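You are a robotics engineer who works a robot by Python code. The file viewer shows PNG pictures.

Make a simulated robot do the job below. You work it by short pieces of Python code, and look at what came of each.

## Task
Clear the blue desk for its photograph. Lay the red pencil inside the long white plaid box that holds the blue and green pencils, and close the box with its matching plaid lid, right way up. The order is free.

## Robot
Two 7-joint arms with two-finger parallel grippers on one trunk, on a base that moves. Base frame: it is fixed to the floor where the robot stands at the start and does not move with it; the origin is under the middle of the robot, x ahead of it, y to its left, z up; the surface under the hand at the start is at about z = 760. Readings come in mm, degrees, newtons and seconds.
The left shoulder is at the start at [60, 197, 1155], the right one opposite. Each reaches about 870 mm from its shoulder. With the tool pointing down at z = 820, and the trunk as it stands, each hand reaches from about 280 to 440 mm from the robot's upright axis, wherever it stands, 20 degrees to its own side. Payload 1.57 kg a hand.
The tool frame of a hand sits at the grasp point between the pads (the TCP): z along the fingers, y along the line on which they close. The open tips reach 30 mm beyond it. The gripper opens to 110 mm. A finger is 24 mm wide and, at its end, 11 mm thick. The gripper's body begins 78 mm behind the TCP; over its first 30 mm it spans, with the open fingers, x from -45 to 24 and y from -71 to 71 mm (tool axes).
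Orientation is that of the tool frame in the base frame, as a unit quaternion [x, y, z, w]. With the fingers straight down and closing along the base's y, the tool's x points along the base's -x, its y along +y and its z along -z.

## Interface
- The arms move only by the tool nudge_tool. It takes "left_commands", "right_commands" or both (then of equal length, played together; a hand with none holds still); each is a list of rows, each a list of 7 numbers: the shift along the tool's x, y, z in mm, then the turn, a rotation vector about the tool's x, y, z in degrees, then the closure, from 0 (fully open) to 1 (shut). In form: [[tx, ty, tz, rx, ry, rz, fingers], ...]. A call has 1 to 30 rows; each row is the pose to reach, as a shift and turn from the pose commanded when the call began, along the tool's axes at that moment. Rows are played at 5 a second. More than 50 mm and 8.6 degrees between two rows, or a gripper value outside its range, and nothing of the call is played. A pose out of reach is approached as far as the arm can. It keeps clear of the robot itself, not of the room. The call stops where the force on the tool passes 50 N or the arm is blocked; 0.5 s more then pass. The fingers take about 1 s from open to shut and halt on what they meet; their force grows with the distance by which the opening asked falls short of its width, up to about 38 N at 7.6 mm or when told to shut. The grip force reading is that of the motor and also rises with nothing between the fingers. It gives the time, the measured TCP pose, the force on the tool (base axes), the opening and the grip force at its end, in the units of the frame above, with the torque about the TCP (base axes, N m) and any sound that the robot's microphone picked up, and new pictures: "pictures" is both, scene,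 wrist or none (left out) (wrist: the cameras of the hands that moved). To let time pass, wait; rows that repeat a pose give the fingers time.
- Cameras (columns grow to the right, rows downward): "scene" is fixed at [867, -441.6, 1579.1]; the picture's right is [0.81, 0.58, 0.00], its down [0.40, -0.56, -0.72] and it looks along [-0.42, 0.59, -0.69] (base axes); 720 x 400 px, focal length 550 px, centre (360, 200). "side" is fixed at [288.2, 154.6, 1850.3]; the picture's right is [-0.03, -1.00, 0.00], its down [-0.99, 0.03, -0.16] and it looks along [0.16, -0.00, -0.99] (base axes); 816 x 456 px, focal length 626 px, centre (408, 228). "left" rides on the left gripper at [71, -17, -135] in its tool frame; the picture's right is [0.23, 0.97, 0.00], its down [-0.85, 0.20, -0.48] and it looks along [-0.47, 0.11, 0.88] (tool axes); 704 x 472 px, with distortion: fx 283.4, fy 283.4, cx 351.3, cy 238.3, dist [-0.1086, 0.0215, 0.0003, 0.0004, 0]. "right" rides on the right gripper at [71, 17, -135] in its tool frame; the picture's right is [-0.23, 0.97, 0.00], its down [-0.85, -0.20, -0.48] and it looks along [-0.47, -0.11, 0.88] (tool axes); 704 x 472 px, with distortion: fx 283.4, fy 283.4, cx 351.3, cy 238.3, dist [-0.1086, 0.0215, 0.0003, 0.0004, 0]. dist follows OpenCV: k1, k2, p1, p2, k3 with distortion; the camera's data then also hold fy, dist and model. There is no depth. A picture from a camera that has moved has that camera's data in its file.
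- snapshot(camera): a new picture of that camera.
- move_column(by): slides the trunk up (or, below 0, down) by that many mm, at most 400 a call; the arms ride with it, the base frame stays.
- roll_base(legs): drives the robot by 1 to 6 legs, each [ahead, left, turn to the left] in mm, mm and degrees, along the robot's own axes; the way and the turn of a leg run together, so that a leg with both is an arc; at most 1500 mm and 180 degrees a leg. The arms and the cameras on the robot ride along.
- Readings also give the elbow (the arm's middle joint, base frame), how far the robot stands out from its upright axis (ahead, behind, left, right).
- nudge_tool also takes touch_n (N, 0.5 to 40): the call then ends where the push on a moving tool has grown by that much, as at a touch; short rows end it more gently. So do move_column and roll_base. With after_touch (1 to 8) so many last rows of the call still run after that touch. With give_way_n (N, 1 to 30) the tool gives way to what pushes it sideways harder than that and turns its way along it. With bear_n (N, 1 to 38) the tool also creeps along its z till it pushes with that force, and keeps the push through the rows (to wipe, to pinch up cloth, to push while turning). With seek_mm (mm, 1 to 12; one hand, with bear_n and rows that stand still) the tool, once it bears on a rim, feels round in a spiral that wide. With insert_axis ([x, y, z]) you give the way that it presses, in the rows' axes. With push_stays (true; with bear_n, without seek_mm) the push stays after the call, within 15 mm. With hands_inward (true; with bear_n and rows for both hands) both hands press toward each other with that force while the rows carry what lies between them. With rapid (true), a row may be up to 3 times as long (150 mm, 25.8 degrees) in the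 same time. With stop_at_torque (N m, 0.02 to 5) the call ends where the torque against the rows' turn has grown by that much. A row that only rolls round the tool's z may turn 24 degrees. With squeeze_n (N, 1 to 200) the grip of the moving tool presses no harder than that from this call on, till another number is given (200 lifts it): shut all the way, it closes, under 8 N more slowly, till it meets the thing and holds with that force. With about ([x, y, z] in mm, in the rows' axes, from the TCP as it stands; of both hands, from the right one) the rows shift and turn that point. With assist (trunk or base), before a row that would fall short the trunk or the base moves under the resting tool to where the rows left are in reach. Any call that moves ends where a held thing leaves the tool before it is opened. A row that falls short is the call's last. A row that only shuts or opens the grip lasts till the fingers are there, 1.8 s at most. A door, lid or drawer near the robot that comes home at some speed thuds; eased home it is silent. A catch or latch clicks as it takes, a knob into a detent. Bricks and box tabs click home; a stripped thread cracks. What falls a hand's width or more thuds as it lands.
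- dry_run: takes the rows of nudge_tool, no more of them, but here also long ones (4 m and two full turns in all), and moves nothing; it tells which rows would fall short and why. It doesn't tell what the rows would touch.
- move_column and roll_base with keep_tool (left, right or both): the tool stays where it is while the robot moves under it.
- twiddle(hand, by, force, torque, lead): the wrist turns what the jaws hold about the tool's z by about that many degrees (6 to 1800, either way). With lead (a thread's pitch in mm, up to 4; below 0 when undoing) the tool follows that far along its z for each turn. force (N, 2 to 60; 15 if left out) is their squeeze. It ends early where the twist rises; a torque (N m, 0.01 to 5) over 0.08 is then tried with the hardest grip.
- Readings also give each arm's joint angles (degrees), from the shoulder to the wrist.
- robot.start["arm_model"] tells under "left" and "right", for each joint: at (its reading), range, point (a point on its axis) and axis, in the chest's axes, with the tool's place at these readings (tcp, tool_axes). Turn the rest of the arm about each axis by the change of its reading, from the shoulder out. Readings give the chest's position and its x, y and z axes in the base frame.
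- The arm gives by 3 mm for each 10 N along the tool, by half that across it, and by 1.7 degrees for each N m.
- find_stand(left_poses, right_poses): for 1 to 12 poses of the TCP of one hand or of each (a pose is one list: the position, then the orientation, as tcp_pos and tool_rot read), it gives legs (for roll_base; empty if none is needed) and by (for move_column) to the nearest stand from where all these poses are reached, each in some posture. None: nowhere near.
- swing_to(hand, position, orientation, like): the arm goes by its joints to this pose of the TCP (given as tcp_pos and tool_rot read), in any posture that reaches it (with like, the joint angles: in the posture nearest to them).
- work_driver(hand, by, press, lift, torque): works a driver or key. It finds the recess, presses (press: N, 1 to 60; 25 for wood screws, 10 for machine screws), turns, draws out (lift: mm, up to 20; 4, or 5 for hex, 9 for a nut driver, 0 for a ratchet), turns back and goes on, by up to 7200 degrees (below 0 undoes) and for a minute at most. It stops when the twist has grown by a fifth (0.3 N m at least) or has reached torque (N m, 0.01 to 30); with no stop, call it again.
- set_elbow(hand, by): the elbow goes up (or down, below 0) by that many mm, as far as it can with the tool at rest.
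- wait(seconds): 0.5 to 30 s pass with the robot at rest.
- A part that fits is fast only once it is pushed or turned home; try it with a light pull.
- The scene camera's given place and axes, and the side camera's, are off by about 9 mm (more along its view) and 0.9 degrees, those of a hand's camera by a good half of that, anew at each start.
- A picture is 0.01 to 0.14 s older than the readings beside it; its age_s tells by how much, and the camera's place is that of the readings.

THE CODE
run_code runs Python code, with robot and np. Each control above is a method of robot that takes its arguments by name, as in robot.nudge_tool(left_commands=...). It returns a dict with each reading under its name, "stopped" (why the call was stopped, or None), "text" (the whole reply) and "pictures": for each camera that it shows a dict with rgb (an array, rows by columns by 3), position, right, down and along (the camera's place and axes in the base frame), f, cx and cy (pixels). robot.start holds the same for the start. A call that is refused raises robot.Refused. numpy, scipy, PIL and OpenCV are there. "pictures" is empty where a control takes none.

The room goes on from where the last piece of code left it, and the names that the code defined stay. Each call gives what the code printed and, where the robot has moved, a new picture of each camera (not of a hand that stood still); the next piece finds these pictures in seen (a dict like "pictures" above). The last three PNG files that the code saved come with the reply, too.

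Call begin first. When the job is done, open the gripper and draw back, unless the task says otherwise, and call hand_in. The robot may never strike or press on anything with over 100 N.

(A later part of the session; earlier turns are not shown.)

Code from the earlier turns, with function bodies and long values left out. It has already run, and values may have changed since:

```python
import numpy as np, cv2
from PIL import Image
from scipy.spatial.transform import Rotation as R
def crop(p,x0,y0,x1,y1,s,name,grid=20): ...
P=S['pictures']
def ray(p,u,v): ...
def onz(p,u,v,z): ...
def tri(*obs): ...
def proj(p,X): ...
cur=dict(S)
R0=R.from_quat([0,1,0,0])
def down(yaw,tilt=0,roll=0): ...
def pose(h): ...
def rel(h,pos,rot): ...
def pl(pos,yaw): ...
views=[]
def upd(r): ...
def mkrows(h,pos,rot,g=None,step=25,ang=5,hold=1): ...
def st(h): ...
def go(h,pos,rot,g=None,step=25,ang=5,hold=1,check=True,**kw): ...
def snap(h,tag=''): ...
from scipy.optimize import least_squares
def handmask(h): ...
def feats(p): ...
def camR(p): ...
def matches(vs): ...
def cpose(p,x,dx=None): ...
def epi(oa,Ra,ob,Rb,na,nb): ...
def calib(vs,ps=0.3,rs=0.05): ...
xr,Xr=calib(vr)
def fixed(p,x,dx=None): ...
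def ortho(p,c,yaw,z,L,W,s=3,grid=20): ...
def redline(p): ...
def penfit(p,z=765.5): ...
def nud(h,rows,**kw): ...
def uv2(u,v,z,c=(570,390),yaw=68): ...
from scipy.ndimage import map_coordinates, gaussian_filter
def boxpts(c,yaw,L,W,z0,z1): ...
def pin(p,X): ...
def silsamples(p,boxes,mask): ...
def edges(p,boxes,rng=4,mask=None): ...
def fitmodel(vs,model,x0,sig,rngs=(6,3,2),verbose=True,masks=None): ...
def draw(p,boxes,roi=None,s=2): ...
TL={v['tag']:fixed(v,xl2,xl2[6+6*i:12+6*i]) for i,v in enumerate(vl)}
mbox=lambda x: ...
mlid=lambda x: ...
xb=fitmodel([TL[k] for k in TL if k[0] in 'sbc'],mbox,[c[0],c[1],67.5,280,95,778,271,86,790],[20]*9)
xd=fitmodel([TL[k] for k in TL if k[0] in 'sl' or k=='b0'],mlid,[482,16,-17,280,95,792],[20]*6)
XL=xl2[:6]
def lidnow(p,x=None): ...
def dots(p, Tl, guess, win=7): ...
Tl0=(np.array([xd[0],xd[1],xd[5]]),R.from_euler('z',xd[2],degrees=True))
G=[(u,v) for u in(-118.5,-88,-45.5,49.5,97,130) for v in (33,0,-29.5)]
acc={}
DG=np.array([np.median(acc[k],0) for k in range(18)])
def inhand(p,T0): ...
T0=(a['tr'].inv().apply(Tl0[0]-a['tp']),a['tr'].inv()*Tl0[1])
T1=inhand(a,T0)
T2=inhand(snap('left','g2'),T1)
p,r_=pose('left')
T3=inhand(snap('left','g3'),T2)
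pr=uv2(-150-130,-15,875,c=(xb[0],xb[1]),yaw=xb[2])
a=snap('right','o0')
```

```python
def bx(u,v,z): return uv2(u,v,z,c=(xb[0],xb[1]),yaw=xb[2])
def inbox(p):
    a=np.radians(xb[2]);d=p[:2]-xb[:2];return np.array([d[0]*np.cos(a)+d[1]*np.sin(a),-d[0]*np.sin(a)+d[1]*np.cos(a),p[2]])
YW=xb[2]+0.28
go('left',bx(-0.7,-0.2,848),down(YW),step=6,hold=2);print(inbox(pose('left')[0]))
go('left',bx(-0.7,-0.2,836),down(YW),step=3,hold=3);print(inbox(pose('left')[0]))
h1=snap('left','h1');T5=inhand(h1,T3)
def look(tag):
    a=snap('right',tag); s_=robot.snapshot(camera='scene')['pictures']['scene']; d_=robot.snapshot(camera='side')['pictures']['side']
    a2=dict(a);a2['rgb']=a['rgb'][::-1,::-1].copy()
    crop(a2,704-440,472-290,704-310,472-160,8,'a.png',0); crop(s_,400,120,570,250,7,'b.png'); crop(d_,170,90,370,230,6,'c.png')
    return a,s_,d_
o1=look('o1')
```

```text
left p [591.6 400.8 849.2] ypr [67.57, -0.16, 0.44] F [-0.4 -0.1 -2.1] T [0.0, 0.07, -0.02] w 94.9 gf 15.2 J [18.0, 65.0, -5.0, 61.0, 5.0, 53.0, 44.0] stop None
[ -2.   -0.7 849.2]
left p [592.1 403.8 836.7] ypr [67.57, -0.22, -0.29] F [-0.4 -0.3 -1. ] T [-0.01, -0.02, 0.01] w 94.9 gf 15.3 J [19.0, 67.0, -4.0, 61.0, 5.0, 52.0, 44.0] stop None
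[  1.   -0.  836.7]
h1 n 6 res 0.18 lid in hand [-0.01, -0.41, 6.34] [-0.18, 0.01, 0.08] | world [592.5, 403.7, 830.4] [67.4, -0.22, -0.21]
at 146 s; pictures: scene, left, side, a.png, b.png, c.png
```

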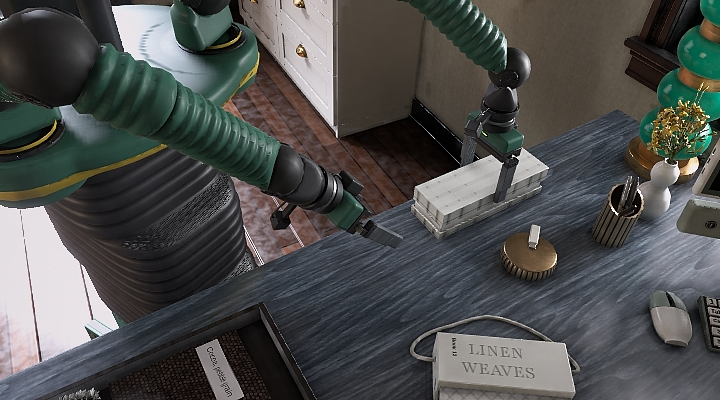

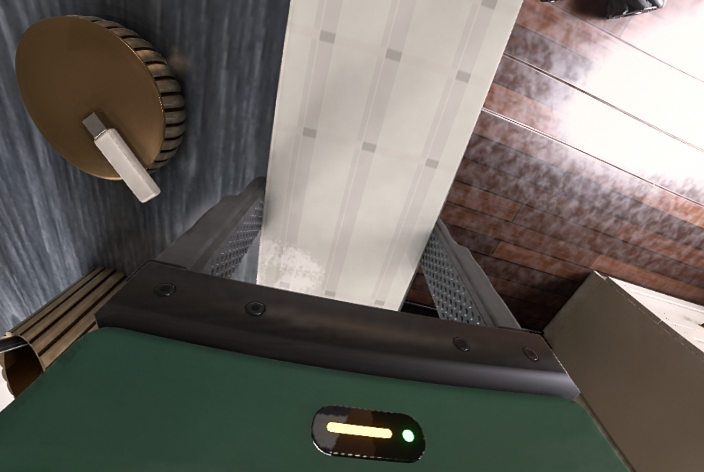

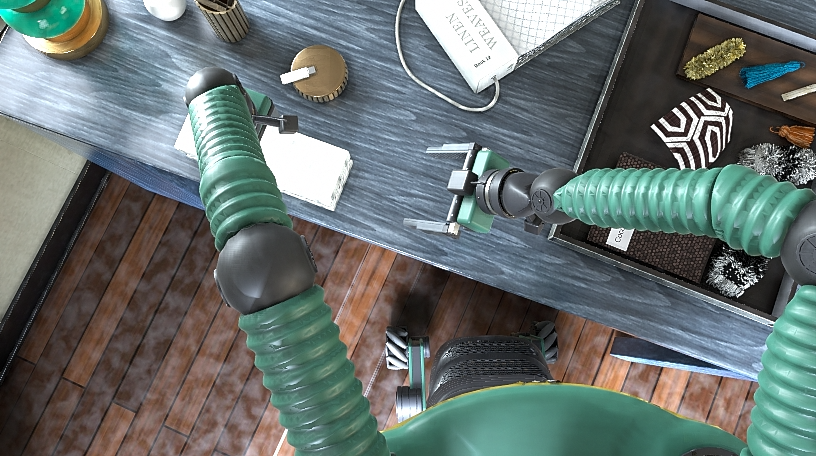

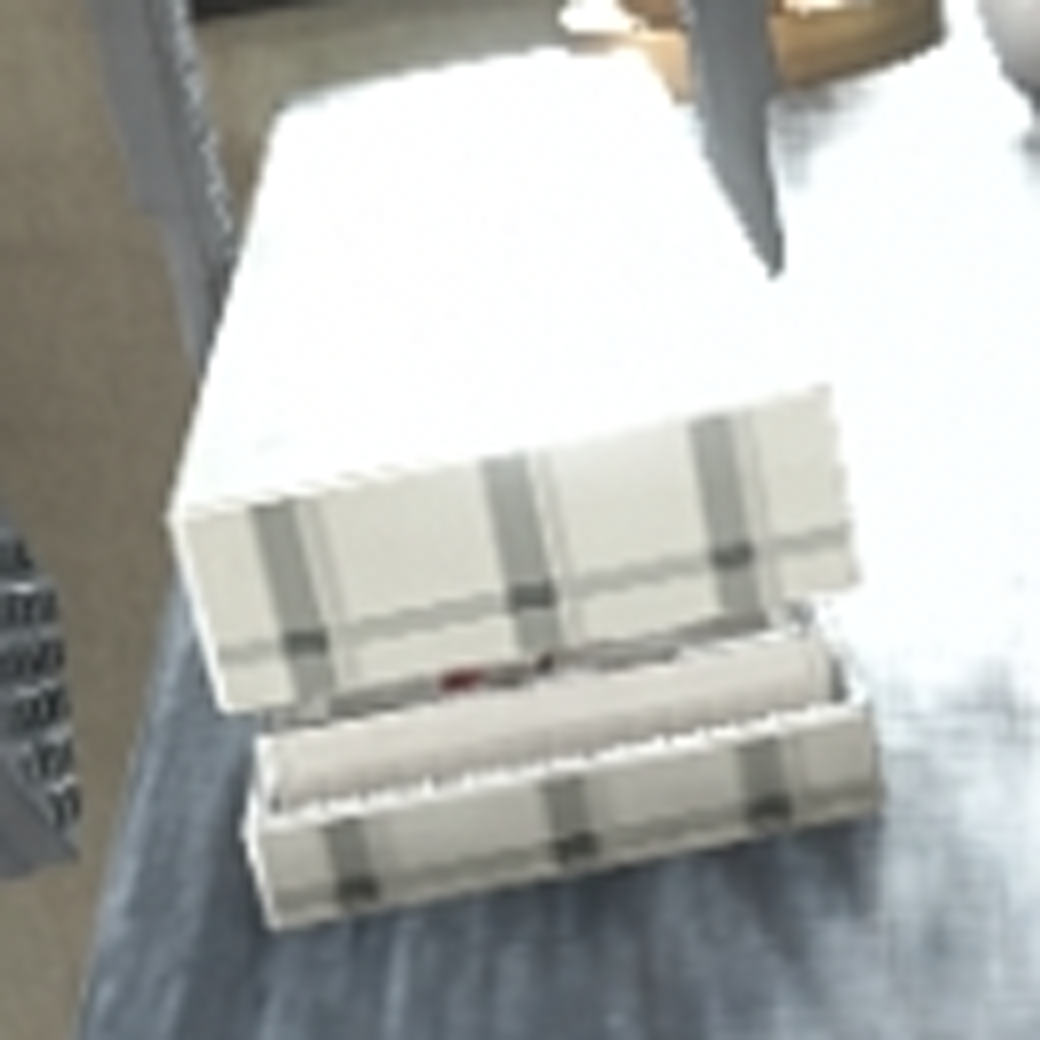

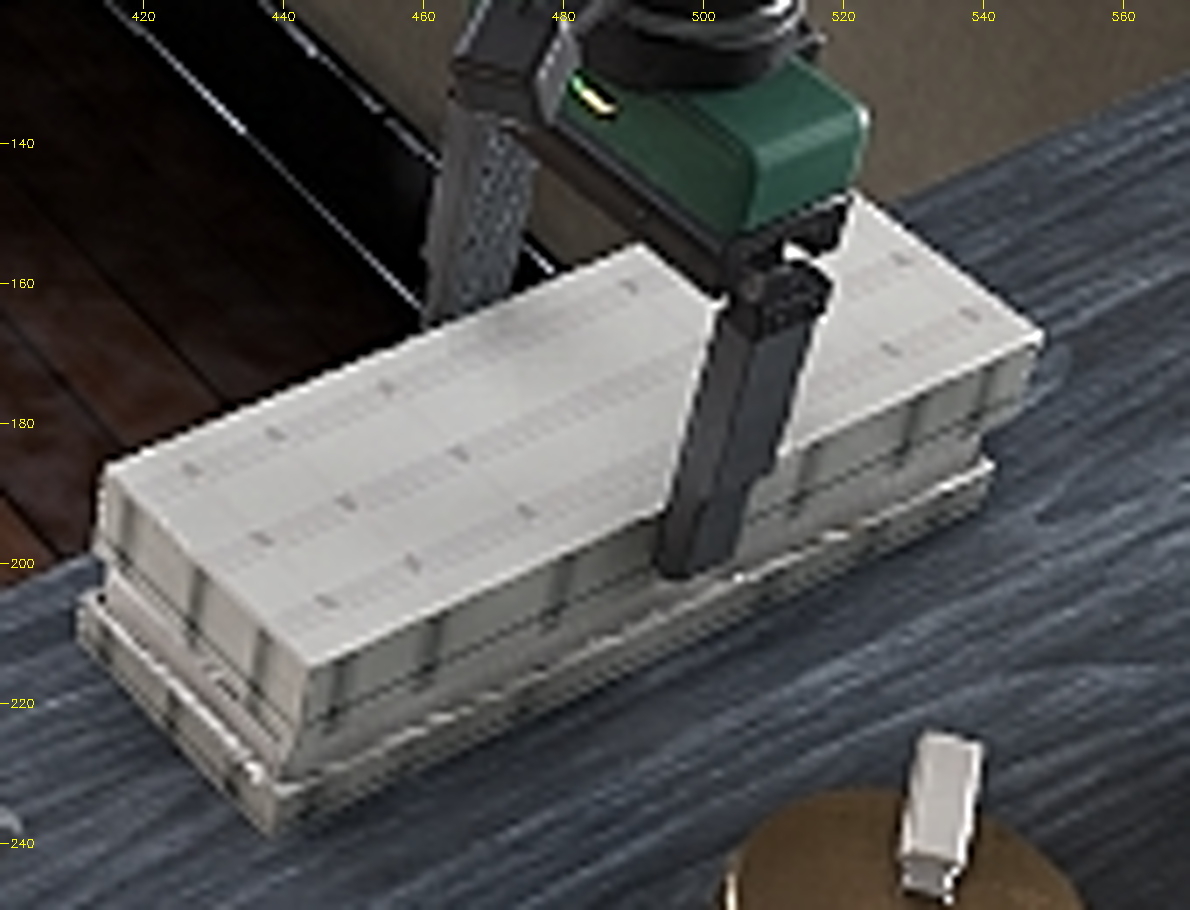

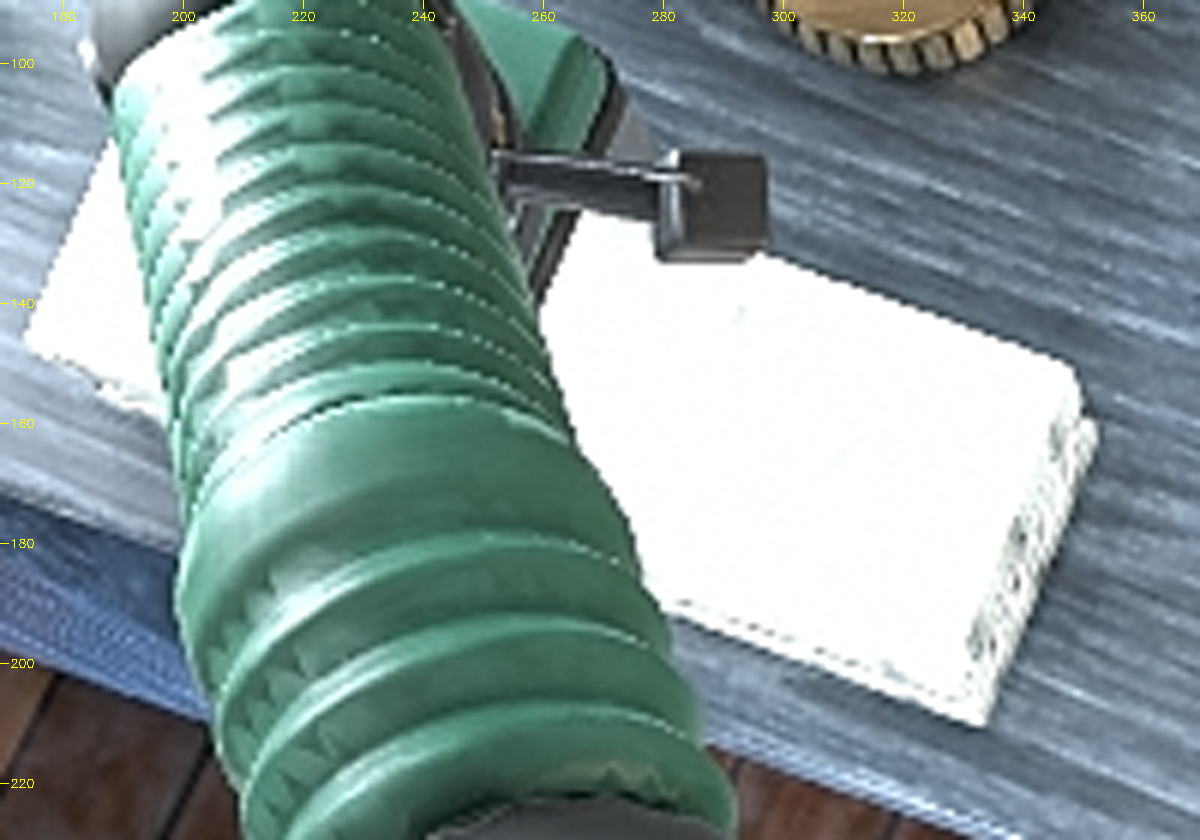

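```python
r=go('left',bx(0.0,-0.1,812),down(YW-0.05),step=1.0,touch_n=4,check=False);print(inbox(pose('left')[0]))
T6=inhand(snap('left','h2'),T5)
o2=look('o2')
```

```text
left p [591.5 403.3 818.3] ypr [67.67, -0.06, 0.1] F [ 0.2 -1.1  0.4] T [0.15, 0.07, 0.05] w 94.9 gf 14.8 J [19.0, 70.0, -4.0, 59.0, 5.0, 51.0, 44.0] stop stopped in row 21 (left hand): the force on the tool changed by as much as was asked; the commanded pose now lies on the row's line, as far along as the tool got
clock: 151.0
left_tcp_pos: [591.5, 403.3, 818.3]
left_tool_rot: [-0.557, 0.831, 0.001, 0.0]
left_wrist_force: [0.2, -1.1, 0.4]
left_ft_torque: [0.15, 0.07, 0.05]
left_width: 94.9
left_finger_force: 14.8
left_joint angles: [18.9, 69.6, -4.5, 59.3, 5.2, 51.1, 44.0]
left_elbow: [347.5, 297.4, 1230.2]
right_tcp_pos: [500.3, 119.7, 886.1]
right_tool_rot: [-0.537, 0.764, 0.205, 0.293]
right_wrist_force: [0.7, -0.4, -0.6]
right_ft_torque: [0.04, 0.0, 0.01]
right_width: 110.1
right_finger_force: 0.1
right_joint angles: [11.3, 59.7, 43.5, 107.4, -4.9, -0.8, -58.5]
right_elbow: [343.1, -227.8, 1288.1]
left joints allow a turn about the tool's z of: [240.0, -150.0]
trunk travel left (down, up): [-650.0, 340.0]
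robot x, y, heading: [0.1, -1.7, 0.0]
stands out: [655.0, 321.0, 452.0, 305.0]
chest position: [4.1, 0.7, 1154.2]
chest axes: [[1.0, 0.0, -0.003], [0.0, 1.0, -0.001], [0.003, 0.001, 1.0]]
stopped in row 21 (left hand): the force on the tool changed by as much as was asked; the commanded pose now lies on the row's line, as far along as the tool got
[  0.3   0.3 818.3]
h2 n 6 res 0.13 lid in hand [-1.87, 0.22, 5.83] [-0.11, -0.18, 0.11] | world [592.0, 405.1, 812.5] [67.56, -0.25, 0.2]
at 151 s; pictures: scene, left, side, a.png, b.png, c.png
```

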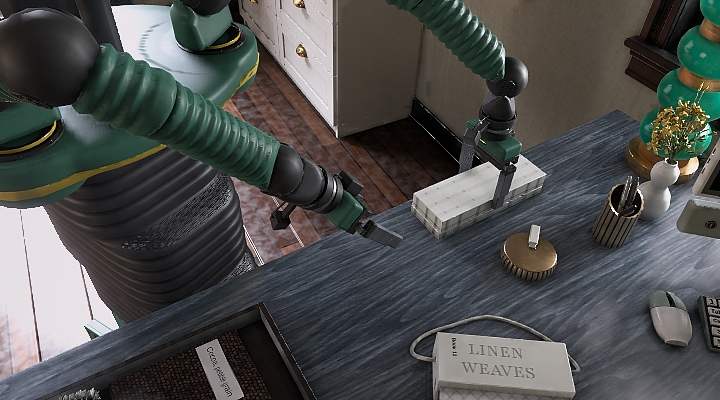

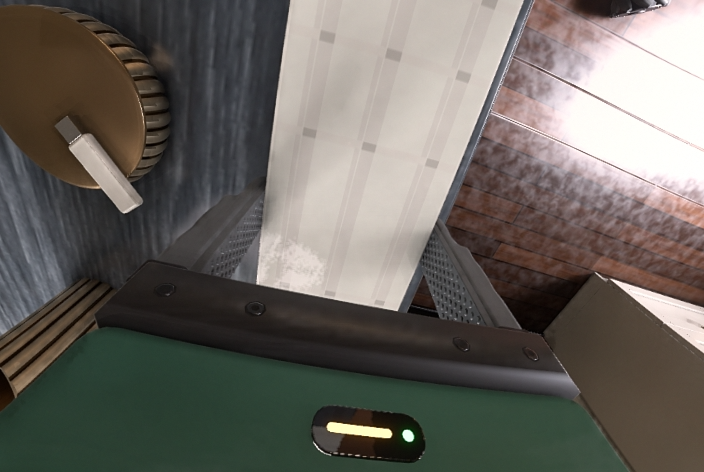

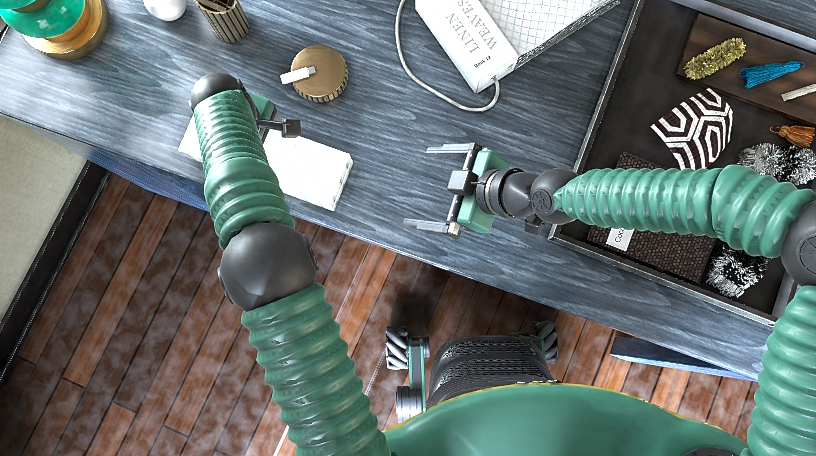

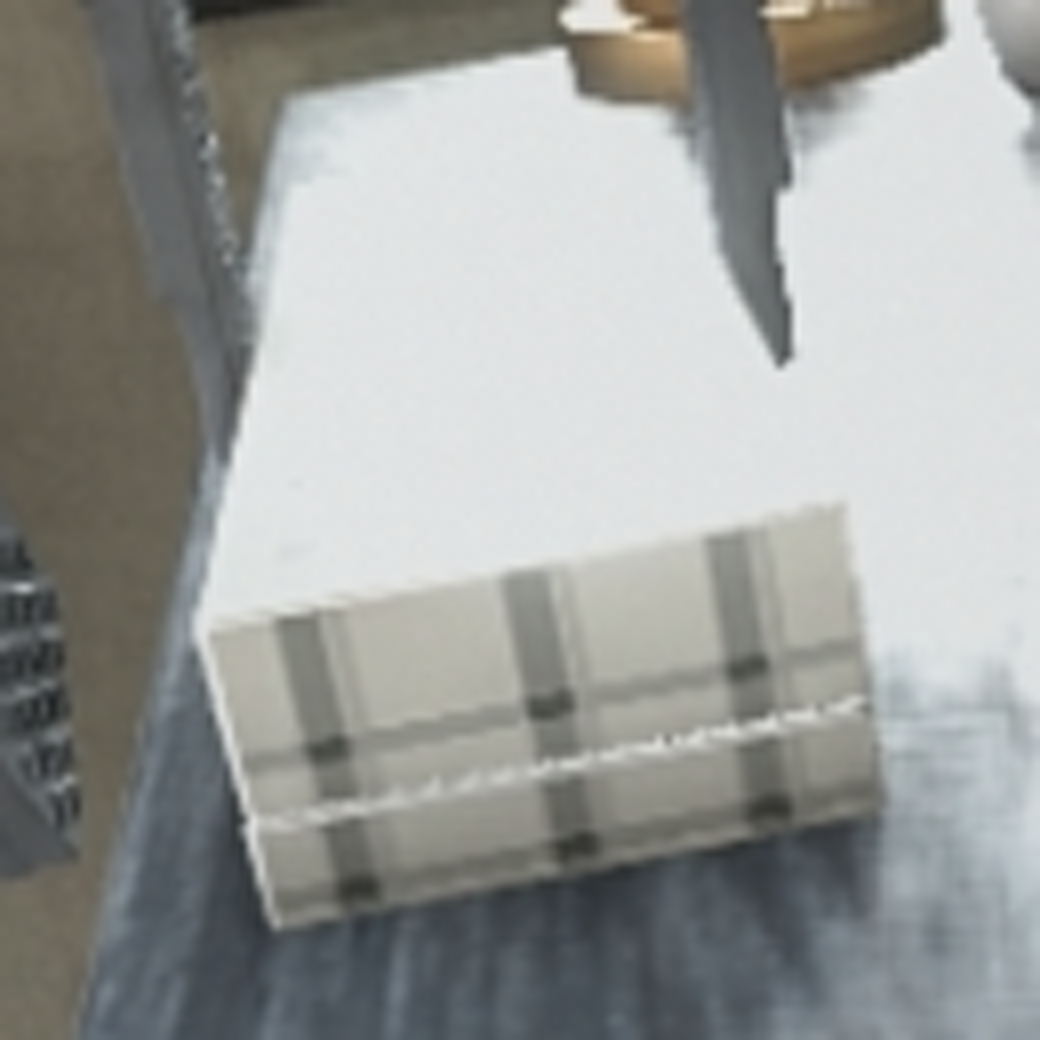

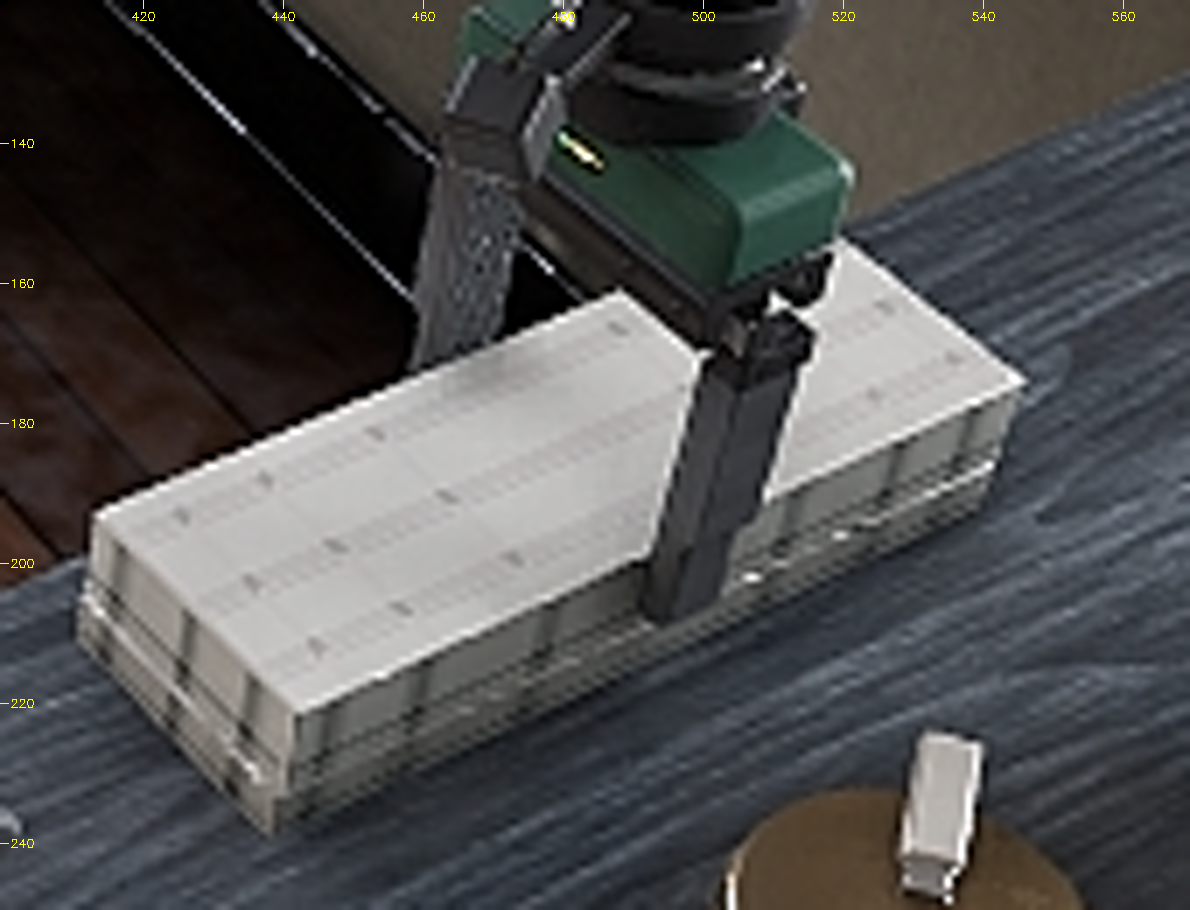

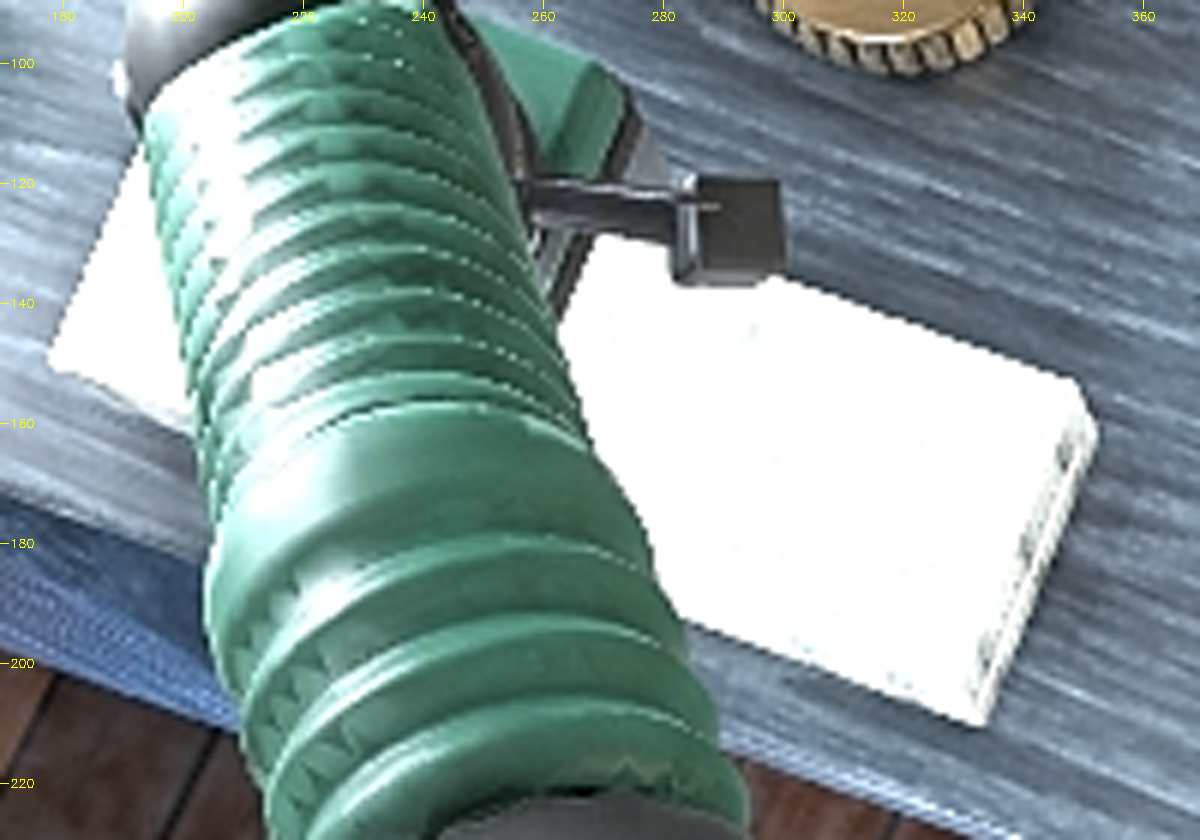

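```python
nud('left',[[0,0,0.6*k,0,0,0,1] for k in range(1,11)],touch_n=10);print(cur['stopped'])
r=upd(robot.wait(seconds=0.6));st('left')
o3=look('o3')
nud('left',[[0,0,-1,0,0,0,1],[0,0,-1.5,0,0,0,0.12],[0,0,-1.5,0,0,0,0.06],[0,0,-1.5,0,0,0,0],[0,0,-1.5,0,0,0,0],[0,0,-1.5,0,0,0,0]])
p,r_=pose('left')
go('left',p+[0,0,60],r_,step=6,hold=2)
o4=look('o4')
```

```text
left p [591.7 403.2 818.1] ypr [67.41, -0.16, 0.03] F [ 1.1 -0.1 -0.3] T [0.14, -0.03, -0.05] w 94.9 gf 15.2 J [19.0, 70.0, -4.0, 59.0, 5.0, 51.0, 44.0] stop stopped in row 10 (left hand): the force on the tool changed by as much as was asked; the commanded pose now lies on the row's line, as far along as the tool got
stopped in row 10 (left hand): the force on the tool changed by as much as was asked; the commanded pose now lies on the row's line, as far along as the tool got
left p [591.6 402.8 818. ] ypr [67.41, -0.16, 0.03] F [-0.2  0.7  0.8] T [0.0, 0.08, -0.02] w 94.9 gf 15.0 J [19.0, 70.0, -4.0, 60.0, 5.0, 51.0, 44.0] stop None
left p [592.6 402.5 819.8] ypr [67.57, 0.1, 0.06] F [ 0.7 -0.5  0.1] T [0.0, 0.0, -0.01] w 110.1 gf 0.1 J [19.0, 70.0, -4.0, 59.0, 5.0, 52.0, 44.0] stop None
left p [591.8 402.2 880.6] ypr [67.57, 0.1, 0.06] F [-1.   0.3 -0.3] T [-0.01, 0.04, -0.01] w 110.1 gf 0.2 J [19.0, 62.0, -5.0, 62.0, 5.0, 56.0, 44.0] stop None
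at 158 s; pictures: scene, left, side, a.png, b.png, c.png
```

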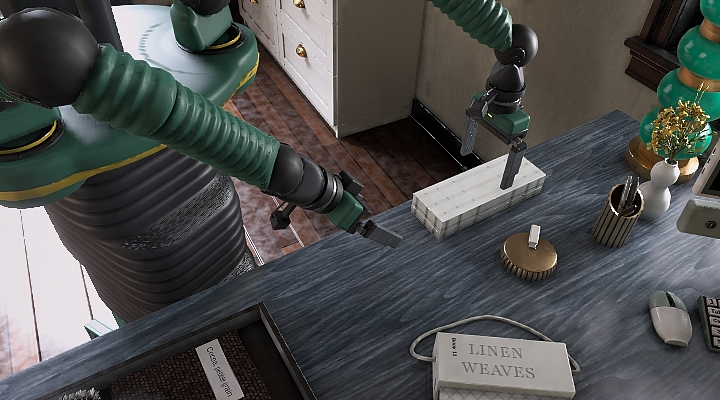

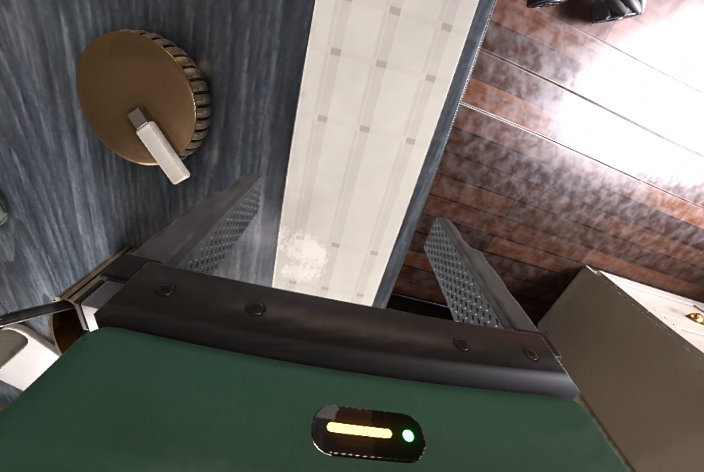

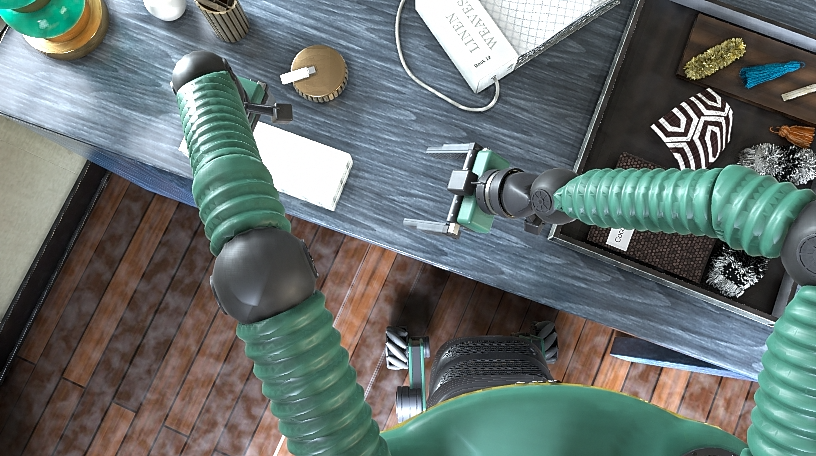

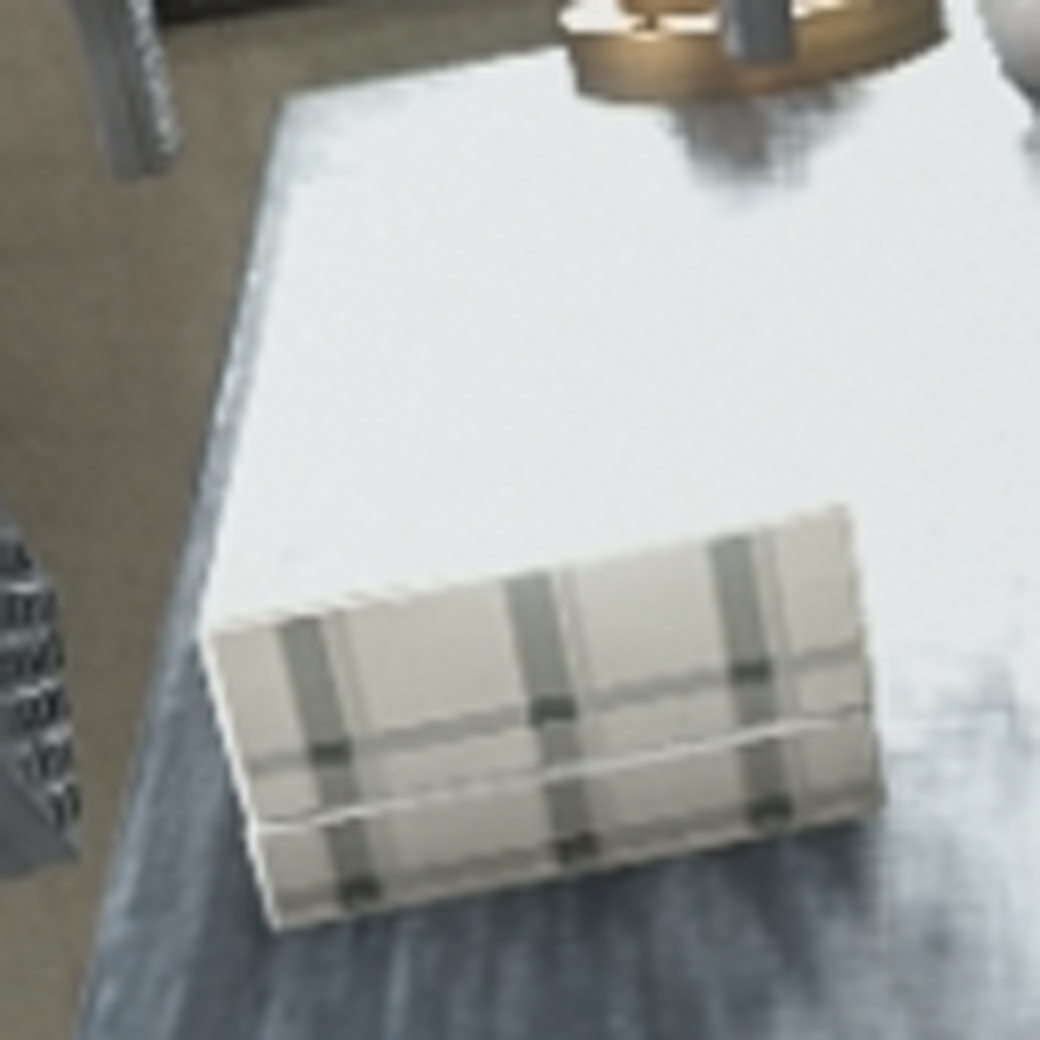

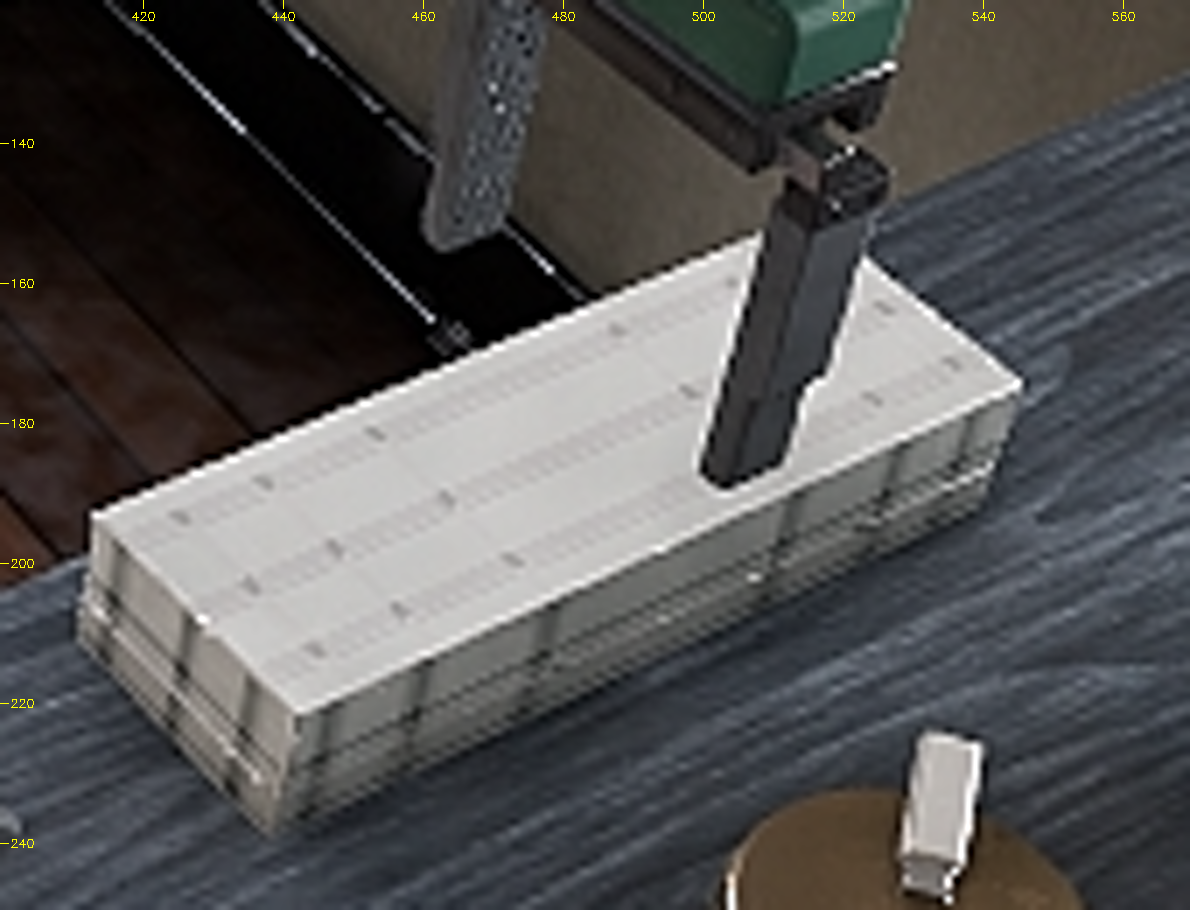

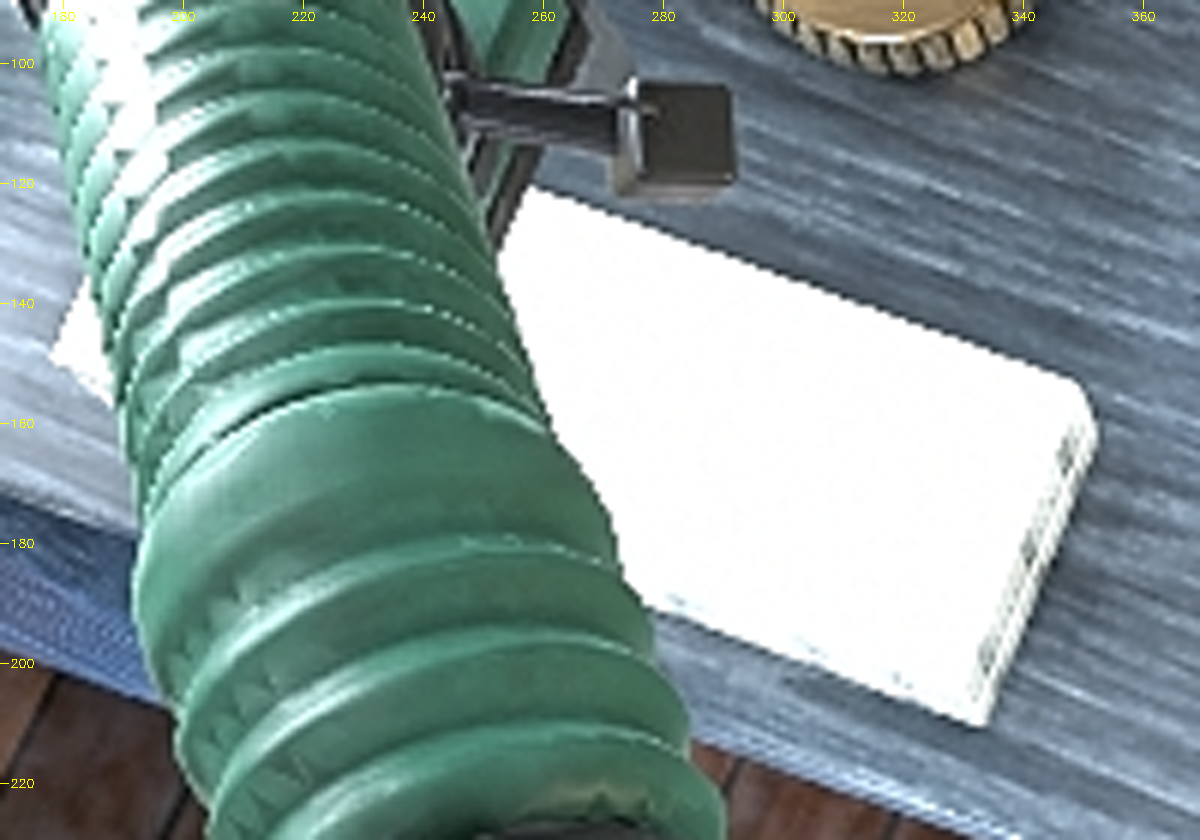

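```python
go('left',bx(0,0,945),down(YW),step=12,hold=3); a=snap('left','f0')
Tw=(np.array([xb[0],xb[1],810.5]),R.from_euler('z',xb[2],degrees=True))
inhand(a,(a['tr'].inv().apply(Tw[0]-a['tp']),a['tr'].inv()*Tw[1]))
go('right',(470,20,970),down(55,-25),step=15,ang=4)
go('right',(380,-200,1030),down(0),step=20,ang=4)
go('left',(400,380,1040),down(0),step=20,ang=4,hold=3); a=snap('left','f1')
upd(robot.wait(seconds=2))
s1=robot.snapshot(camera='scene')['pictures']['scene']['rgb'];d1=robot.snapshot(camera='side')['pictures']['side']['rgb']
Image.fromarray(np.vstack([P['scene']['rgb'],s1])).save('a.png');Image.fromarray(np.vstack([P['side']['rgb'],d1])).save('b.png')
crop(a,220,150,450,320,5,'c.png',0)
```

```text
left p [592.  404.8 944.7] ypr [68.08, 0.16, -0.03] F [ 0.2 -0.7  0.7] T [-0.01, 0.05, 0.03] w 110.1 gf 0.1 J [18.0, 56.0, -5.0, 62.0, 5.0, 63.0, 44.0] stop None
f0 n 18 res 0.14 lid in hand [0.87, 0.03, 133.34] [-0.56, -0.29, 0.02] | world [591.6, 403.6, 811.4] [67.52, -0.13, -0.01]
right p [468.8  20.  971. ] ypr [54.83, -25.2, -0.33] F [ 0.7 -0.1  0.1] T [0.0, 0.0, 0.0] w 110.1 gf 0.1 J [3.0, 27.0, 28.0, 120.0, 6.0, 15.0, -40.0] stop None
right p [ 382.5 -200.5 1030.1] ypr [0.34, 0.34, 0.23] F [-0.1  0.2  0.2] T [-0.01, 0.01, 0.0] w 110.1 gf 0.1 J [5.0, 7.0, 4.0, 126.0, -0.0, 47.0, -1.0] stop None
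left p [ 397.5  378.7 1039.3] ypr [-0.0, -0.23, 0.11] F [ 0.4 -0.2 -0.8] T [0.01, -0.01, -0.06] w 110.1 gf 0.0 J [35.0, 15.0, 8.0, 113.0, -3.0, 52.0, -26.0] stop None
at 172 s; pictures: scene, right, left, side, a.png, b.png, c.png
```

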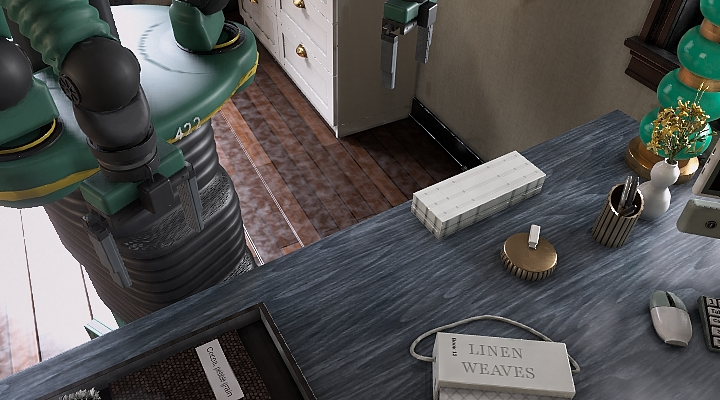

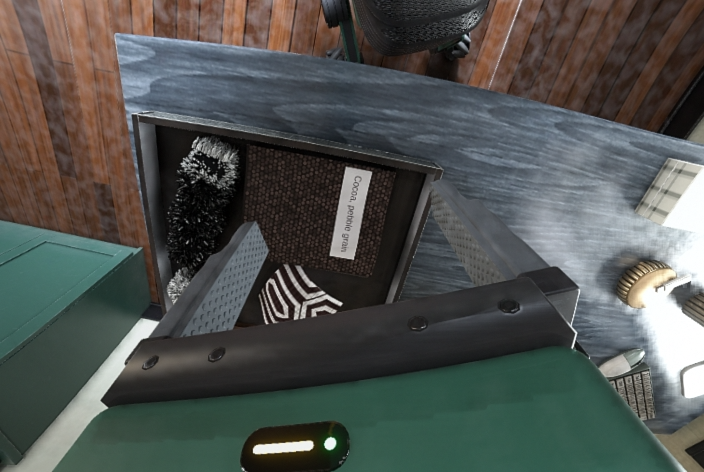

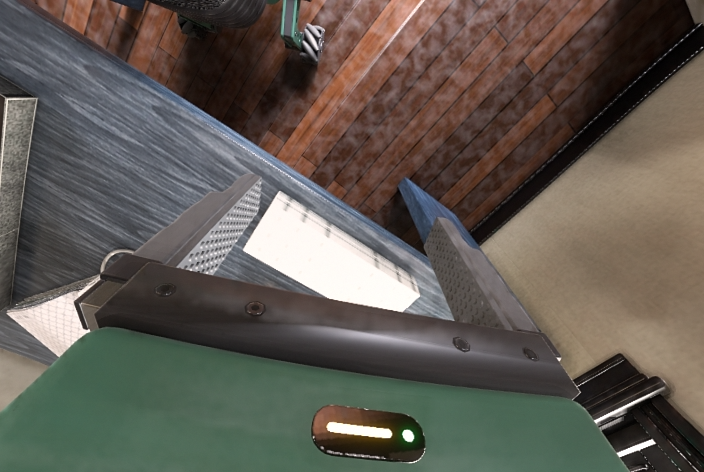

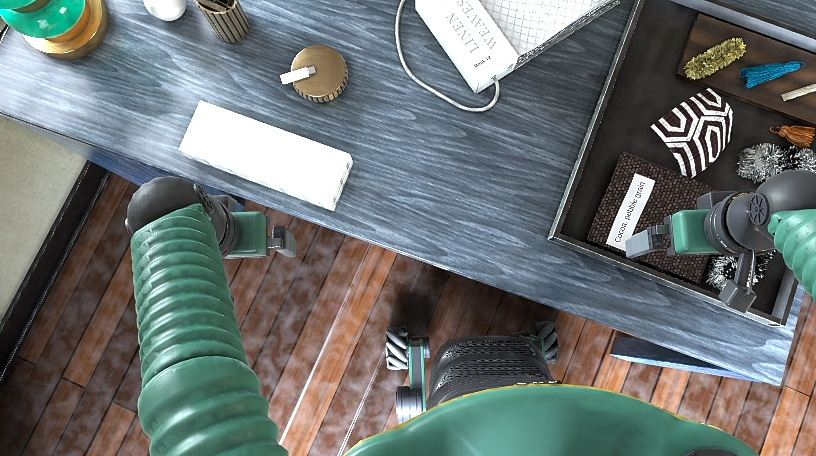

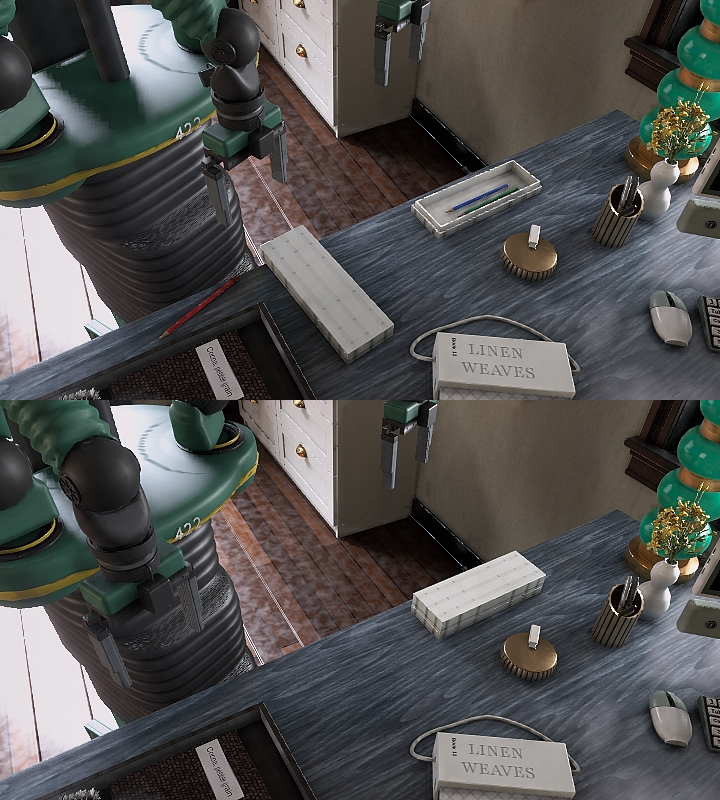

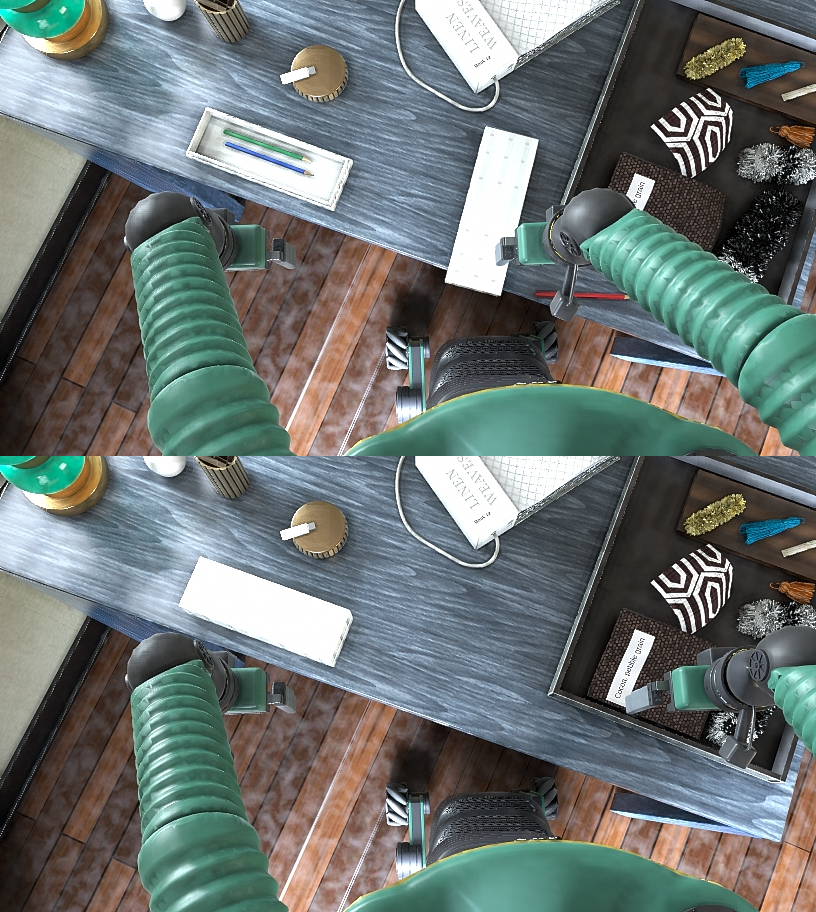

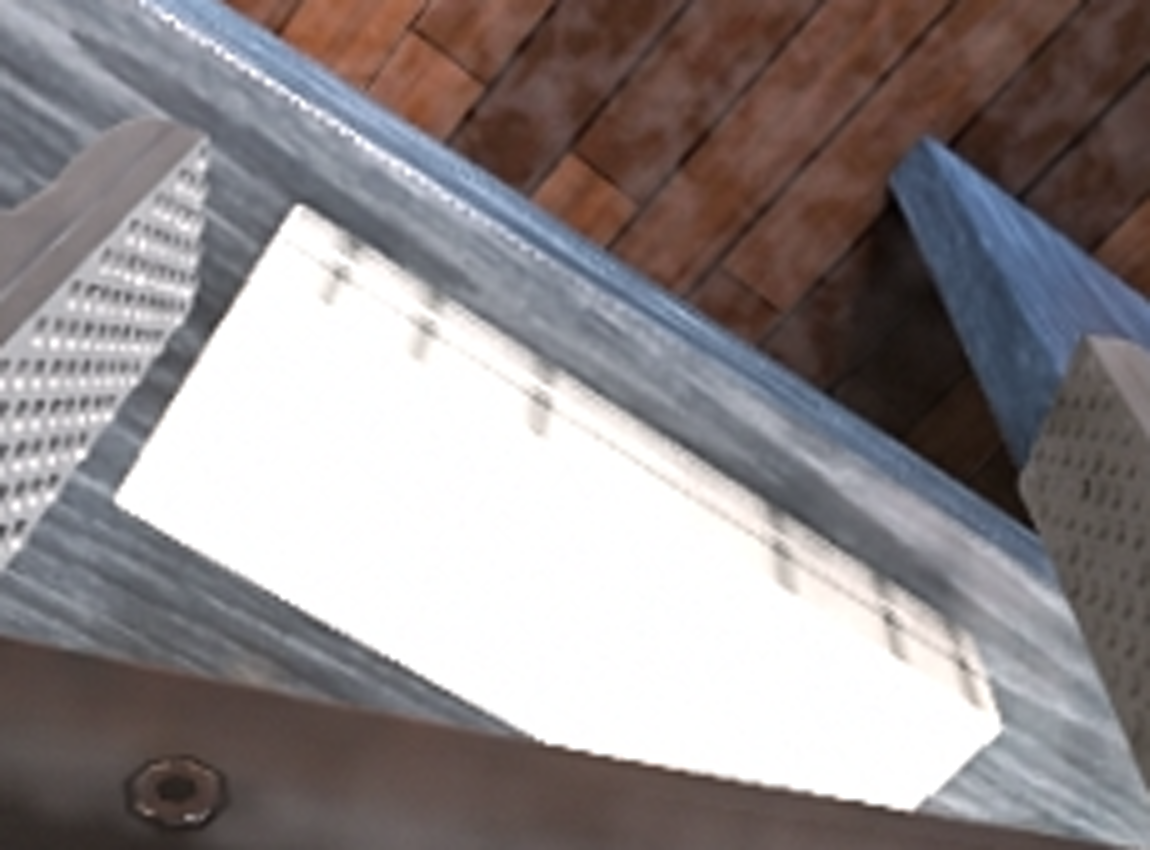

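Request:
hand_in()

```text
Handed in.
```

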